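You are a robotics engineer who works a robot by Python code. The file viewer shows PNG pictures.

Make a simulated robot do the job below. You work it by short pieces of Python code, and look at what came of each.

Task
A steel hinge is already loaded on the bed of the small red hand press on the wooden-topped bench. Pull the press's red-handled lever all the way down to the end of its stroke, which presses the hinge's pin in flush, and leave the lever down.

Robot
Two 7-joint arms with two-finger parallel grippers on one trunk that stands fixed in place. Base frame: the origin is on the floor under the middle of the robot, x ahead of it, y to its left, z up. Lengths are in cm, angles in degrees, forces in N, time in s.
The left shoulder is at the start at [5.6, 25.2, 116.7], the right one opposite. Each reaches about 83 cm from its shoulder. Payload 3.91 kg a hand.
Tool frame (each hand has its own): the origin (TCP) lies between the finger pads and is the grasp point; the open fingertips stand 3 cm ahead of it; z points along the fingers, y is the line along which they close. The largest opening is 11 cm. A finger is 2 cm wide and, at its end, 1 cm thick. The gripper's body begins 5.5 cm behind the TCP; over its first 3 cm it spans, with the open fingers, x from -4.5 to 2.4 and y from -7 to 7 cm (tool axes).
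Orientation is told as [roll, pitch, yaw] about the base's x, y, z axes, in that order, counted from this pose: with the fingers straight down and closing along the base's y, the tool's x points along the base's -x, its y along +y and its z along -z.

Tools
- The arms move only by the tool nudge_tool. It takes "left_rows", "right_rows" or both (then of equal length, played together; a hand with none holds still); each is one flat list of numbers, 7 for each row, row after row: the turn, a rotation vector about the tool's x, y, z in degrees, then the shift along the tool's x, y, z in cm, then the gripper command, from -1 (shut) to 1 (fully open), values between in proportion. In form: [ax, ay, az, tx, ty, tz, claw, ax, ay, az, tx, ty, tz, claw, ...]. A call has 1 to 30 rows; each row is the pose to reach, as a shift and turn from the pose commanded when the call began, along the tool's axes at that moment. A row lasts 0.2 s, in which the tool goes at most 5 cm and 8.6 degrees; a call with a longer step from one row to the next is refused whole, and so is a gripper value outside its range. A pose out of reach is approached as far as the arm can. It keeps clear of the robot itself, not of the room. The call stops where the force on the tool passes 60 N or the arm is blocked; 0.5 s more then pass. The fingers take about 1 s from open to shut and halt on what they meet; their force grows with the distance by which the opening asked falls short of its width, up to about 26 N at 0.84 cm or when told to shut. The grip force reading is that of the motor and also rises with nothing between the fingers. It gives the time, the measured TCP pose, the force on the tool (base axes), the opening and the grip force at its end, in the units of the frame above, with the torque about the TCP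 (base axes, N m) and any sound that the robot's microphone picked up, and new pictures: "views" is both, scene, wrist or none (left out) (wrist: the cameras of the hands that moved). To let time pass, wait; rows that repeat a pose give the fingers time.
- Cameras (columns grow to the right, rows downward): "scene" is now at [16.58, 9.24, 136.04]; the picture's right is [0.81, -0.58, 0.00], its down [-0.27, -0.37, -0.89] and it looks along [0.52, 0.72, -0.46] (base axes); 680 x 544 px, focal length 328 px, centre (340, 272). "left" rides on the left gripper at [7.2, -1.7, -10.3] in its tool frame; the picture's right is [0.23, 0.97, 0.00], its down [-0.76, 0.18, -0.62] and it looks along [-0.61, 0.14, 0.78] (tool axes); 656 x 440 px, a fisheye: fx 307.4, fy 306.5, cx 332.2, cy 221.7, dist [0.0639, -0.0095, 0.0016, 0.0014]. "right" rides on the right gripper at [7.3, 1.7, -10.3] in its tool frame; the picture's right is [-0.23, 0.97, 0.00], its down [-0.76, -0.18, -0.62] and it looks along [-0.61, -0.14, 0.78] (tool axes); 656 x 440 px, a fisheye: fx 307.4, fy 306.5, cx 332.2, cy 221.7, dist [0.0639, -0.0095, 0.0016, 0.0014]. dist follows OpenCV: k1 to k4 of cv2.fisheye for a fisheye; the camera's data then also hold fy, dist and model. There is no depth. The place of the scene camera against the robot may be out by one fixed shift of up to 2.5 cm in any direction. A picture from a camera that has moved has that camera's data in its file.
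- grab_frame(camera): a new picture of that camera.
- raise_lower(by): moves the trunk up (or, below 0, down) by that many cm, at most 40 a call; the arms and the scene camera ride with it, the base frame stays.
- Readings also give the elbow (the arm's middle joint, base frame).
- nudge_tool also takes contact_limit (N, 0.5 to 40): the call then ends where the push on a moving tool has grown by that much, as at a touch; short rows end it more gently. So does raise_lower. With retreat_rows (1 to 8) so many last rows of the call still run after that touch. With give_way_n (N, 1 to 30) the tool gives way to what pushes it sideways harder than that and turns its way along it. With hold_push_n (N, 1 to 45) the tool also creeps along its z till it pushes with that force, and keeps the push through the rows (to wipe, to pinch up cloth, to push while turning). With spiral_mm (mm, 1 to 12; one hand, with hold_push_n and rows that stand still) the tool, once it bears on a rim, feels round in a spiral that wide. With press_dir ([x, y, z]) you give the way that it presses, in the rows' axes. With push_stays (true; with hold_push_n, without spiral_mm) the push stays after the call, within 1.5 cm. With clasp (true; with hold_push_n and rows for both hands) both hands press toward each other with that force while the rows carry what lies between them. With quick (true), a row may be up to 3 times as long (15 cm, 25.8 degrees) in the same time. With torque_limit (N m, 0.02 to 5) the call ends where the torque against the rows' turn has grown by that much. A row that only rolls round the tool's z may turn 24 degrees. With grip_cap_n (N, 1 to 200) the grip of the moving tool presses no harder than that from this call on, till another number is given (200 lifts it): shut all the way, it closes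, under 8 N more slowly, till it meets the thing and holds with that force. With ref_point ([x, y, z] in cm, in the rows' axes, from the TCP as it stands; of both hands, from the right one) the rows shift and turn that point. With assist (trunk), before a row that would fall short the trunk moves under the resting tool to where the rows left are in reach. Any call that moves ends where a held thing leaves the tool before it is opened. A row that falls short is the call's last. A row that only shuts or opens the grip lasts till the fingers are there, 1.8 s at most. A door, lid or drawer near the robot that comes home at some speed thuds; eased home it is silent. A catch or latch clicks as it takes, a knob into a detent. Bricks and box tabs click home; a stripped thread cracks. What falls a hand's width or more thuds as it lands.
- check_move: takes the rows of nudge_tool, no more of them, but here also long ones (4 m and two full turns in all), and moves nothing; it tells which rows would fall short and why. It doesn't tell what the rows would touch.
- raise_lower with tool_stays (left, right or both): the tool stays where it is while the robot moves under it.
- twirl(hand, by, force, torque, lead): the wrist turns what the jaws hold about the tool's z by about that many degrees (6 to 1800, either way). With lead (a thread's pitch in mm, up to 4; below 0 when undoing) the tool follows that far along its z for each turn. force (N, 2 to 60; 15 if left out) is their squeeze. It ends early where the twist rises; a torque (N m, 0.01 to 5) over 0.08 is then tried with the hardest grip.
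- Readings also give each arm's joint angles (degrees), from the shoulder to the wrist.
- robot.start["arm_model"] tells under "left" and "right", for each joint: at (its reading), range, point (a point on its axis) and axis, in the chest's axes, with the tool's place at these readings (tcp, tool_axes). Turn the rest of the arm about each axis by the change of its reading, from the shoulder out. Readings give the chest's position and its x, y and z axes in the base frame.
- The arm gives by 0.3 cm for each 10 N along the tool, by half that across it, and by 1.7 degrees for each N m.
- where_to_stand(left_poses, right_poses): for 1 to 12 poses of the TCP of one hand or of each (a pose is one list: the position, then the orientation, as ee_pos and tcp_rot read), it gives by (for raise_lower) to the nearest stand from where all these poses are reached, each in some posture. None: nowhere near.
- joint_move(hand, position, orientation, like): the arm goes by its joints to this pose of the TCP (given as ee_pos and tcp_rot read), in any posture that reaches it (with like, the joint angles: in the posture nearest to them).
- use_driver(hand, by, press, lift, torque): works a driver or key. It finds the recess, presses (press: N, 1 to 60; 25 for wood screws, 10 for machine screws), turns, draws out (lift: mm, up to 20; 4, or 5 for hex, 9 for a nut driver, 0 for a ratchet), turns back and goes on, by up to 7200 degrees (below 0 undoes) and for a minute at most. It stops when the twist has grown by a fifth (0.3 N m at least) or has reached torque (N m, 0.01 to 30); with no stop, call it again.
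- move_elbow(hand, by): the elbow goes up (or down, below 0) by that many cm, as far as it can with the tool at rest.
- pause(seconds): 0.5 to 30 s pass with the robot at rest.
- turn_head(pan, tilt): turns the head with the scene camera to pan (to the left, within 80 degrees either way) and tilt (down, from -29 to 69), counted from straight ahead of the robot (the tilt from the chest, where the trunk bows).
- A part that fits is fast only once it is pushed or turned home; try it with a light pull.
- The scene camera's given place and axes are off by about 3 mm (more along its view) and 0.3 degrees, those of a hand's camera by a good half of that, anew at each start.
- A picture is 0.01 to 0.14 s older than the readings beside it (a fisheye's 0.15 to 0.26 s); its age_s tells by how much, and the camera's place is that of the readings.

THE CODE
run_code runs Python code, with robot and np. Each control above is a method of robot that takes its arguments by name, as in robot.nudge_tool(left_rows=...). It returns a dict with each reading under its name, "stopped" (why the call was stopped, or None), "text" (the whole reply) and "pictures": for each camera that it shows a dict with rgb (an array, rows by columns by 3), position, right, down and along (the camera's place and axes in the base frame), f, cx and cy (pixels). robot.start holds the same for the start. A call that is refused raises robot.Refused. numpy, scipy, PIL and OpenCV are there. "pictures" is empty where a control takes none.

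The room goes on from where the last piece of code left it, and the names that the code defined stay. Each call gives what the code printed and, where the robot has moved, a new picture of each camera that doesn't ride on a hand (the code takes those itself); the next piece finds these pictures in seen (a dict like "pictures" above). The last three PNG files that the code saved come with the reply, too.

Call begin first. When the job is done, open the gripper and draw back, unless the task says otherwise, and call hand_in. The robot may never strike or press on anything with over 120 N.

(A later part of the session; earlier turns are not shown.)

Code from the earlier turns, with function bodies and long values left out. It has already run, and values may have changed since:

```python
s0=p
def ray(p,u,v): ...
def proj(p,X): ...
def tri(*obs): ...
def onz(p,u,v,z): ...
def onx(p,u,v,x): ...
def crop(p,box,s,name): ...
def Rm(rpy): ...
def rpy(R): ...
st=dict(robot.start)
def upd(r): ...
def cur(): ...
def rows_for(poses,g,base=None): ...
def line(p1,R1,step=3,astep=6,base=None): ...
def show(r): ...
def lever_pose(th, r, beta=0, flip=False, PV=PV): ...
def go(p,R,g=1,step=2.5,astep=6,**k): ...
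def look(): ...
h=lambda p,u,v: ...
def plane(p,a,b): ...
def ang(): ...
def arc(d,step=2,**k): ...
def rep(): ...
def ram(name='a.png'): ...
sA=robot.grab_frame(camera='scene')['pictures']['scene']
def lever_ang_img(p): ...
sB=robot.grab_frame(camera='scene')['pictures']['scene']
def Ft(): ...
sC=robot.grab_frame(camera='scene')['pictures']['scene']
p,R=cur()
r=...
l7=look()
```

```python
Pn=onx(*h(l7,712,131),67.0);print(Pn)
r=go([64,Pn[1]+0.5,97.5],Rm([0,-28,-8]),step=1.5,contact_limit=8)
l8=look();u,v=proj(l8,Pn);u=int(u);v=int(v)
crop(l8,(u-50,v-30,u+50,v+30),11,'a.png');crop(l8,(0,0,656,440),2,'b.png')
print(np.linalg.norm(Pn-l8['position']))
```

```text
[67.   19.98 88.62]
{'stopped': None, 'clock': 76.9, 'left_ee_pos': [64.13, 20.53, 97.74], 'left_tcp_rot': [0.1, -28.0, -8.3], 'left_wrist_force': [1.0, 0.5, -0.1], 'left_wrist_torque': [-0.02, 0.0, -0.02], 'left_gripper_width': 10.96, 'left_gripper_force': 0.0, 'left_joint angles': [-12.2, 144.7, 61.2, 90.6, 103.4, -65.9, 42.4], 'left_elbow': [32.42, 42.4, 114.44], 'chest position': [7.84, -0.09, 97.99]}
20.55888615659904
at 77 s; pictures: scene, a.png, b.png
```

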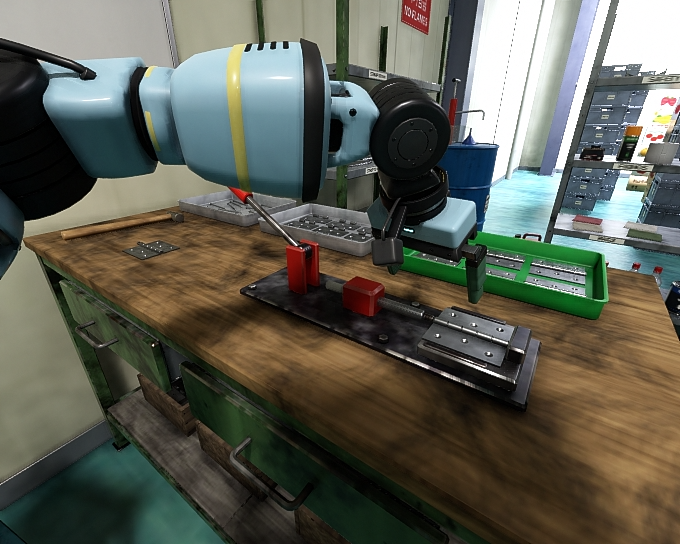

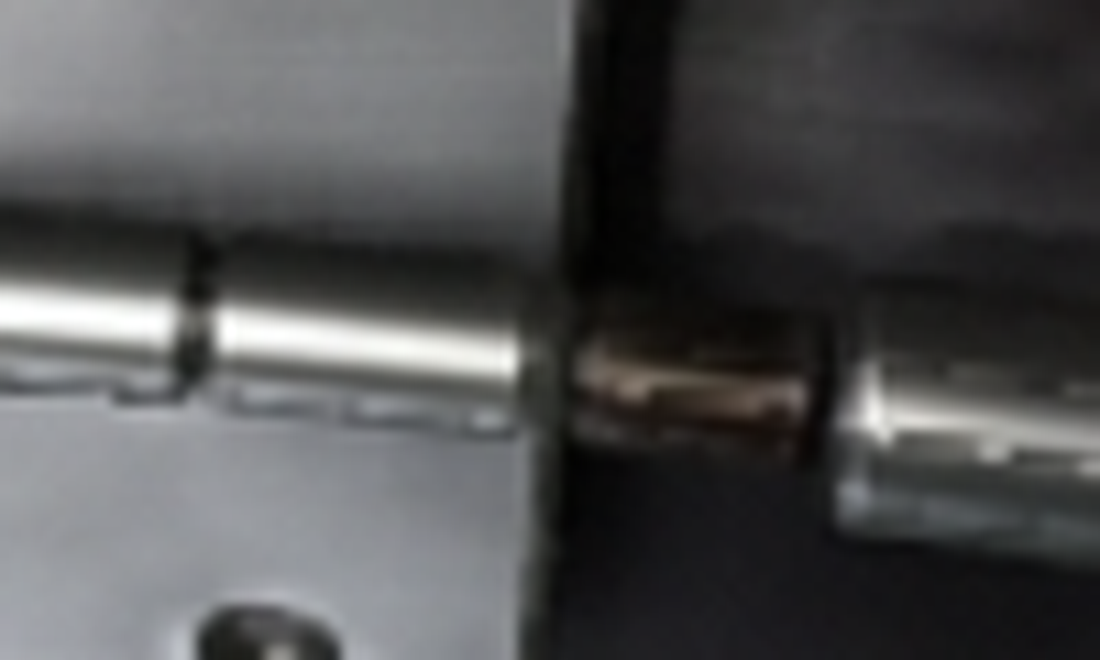

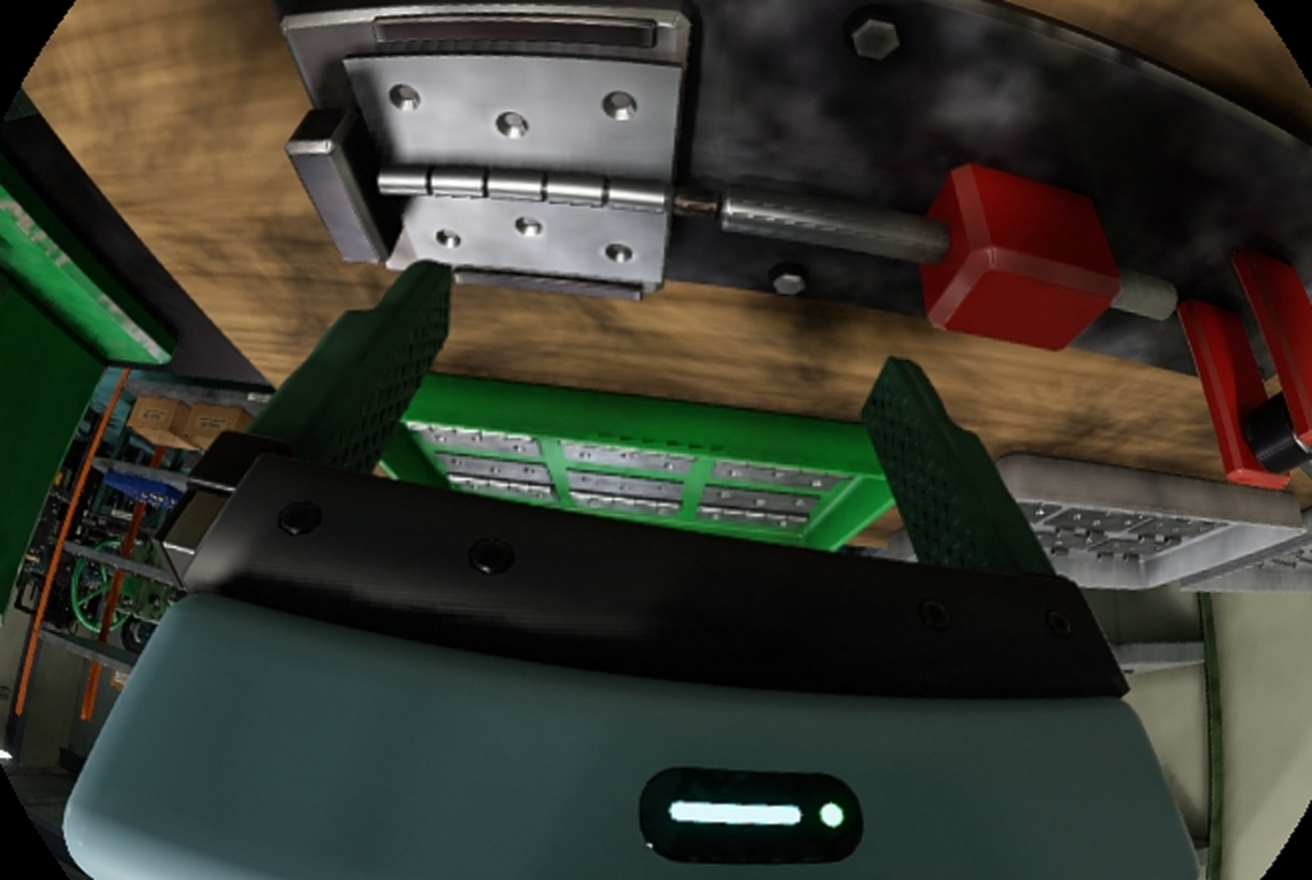

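```python
go([56,22,107],Rm([0,-35,-8]))
go([44,42,112],Rm([0,-25,0]))
r=upd(robot.pause(seconds=3));show(r)
sD=robot.grab_frame(camera='scene')['pictures']['scene'];crop(sD,(200,150,560,420),3,'a.png')
def hc(p):
    im=p['rgb'].astype(int)
    m=(im[...,0]>90)&(im[...,0]>3*im[...,1])&(im[...,0]>3*im[...,2]);m[:160]=0;m[230:]=0;m[:,:200]=0;m[:,275:]=0
    v,u=np.nonzero(m);X=onx(p,u.mean(),v.mean(),68.6);return X,u.max(),v.max()
print(hc(sC),hc(sD))
```

```text
{'stopped': None, 'clock': 79.0, 'left_ee_pos': [55.82, 21.63, 107.14], 'left_tcp_rot': [0.1, -34.8, -8.0], 'left_wrist_force': [-0.2, 0.1, -0.7], 'left_wrist_torque': [-0.02, -0.02, 0.0], 'left_gripper_width': 10.96, 'left_gripper_force': 0.1, 'left_joint angles': [3.1, 136.5, 63.6, 104.2, 105.0, -71.7, 48.2], 'left_elbow': [25.04, 46.29, 117.31], 'chest position': [7.88, 0.01, 98.04]}
{'stopped': None, 'clock': 81.5, 'left_ee_pos': [44.35, 42.31, 111.76], 'left_tcp_rot': [0.0, -25.1, -0.2], 'left_wrist_force': [-0.7, 0.1, -0.8], 'left_wrist_torque': [-0.02, 0.0, 0.03], 'left_gripper_width': 10.96, 'left_gripper_force': 0.1, 'left_joint angles': [19.5, 111.3, 62.3, 101.6, 109.2, -103.0, 31.0], 'left_elbow': [14.95, 55.61, 110.25], 'chest position': [7.75, 0.06, 98.2]}
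{'stopped': None, 'clock': 84.5, 'left_ee_pos': [44.36, 42.29, 111.77], 'left_tcp_rot': [0.1, -25.1, -0.2], 'left_wrist_force': [-0.1, 0.0, 0.5], 'left_wrist_torque': [0.03, 0.01, 0.02], 'left_gripper_width': 10.96, 'left_gripper_force': 0.0, 'left_joint angles': [19.5, 111.4, 62.2, 101.7, 109.1, -103.0, 31.0], 'left_elbow': [15.44, 55.26, 110.36], 'chest position': [7.74, 0.07, 98.2]}
(array([ 68.6 ,  59.59, 102.13]), np.int64(251), np.int64(200)) (array([ 68.6 ,  61.63, 103.34]), np.int64(251), np.int64(201))
at 84 s; pictures: scene, a.png
```

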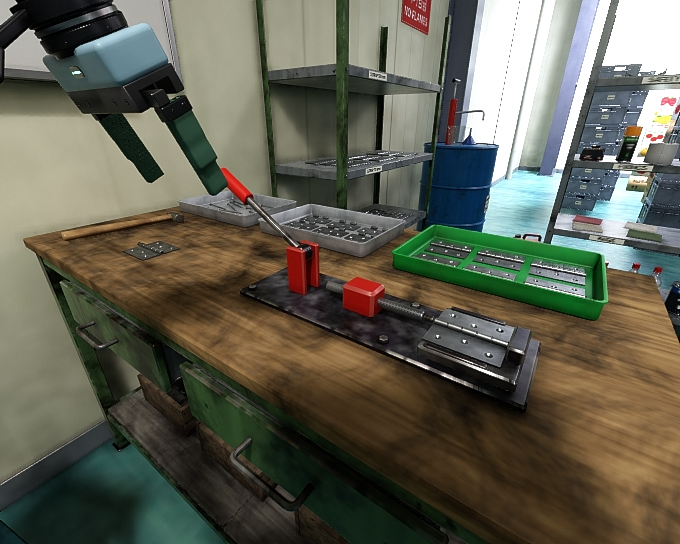

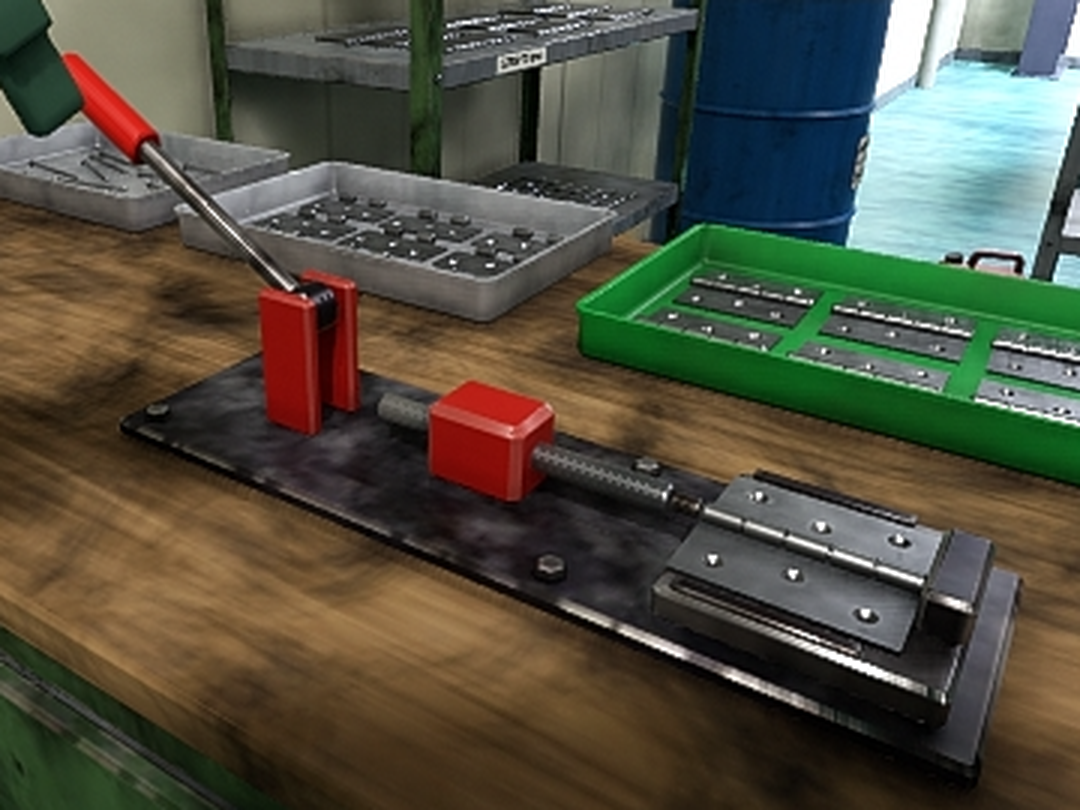

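Request:
hand_in()

```text
Handed in.
```

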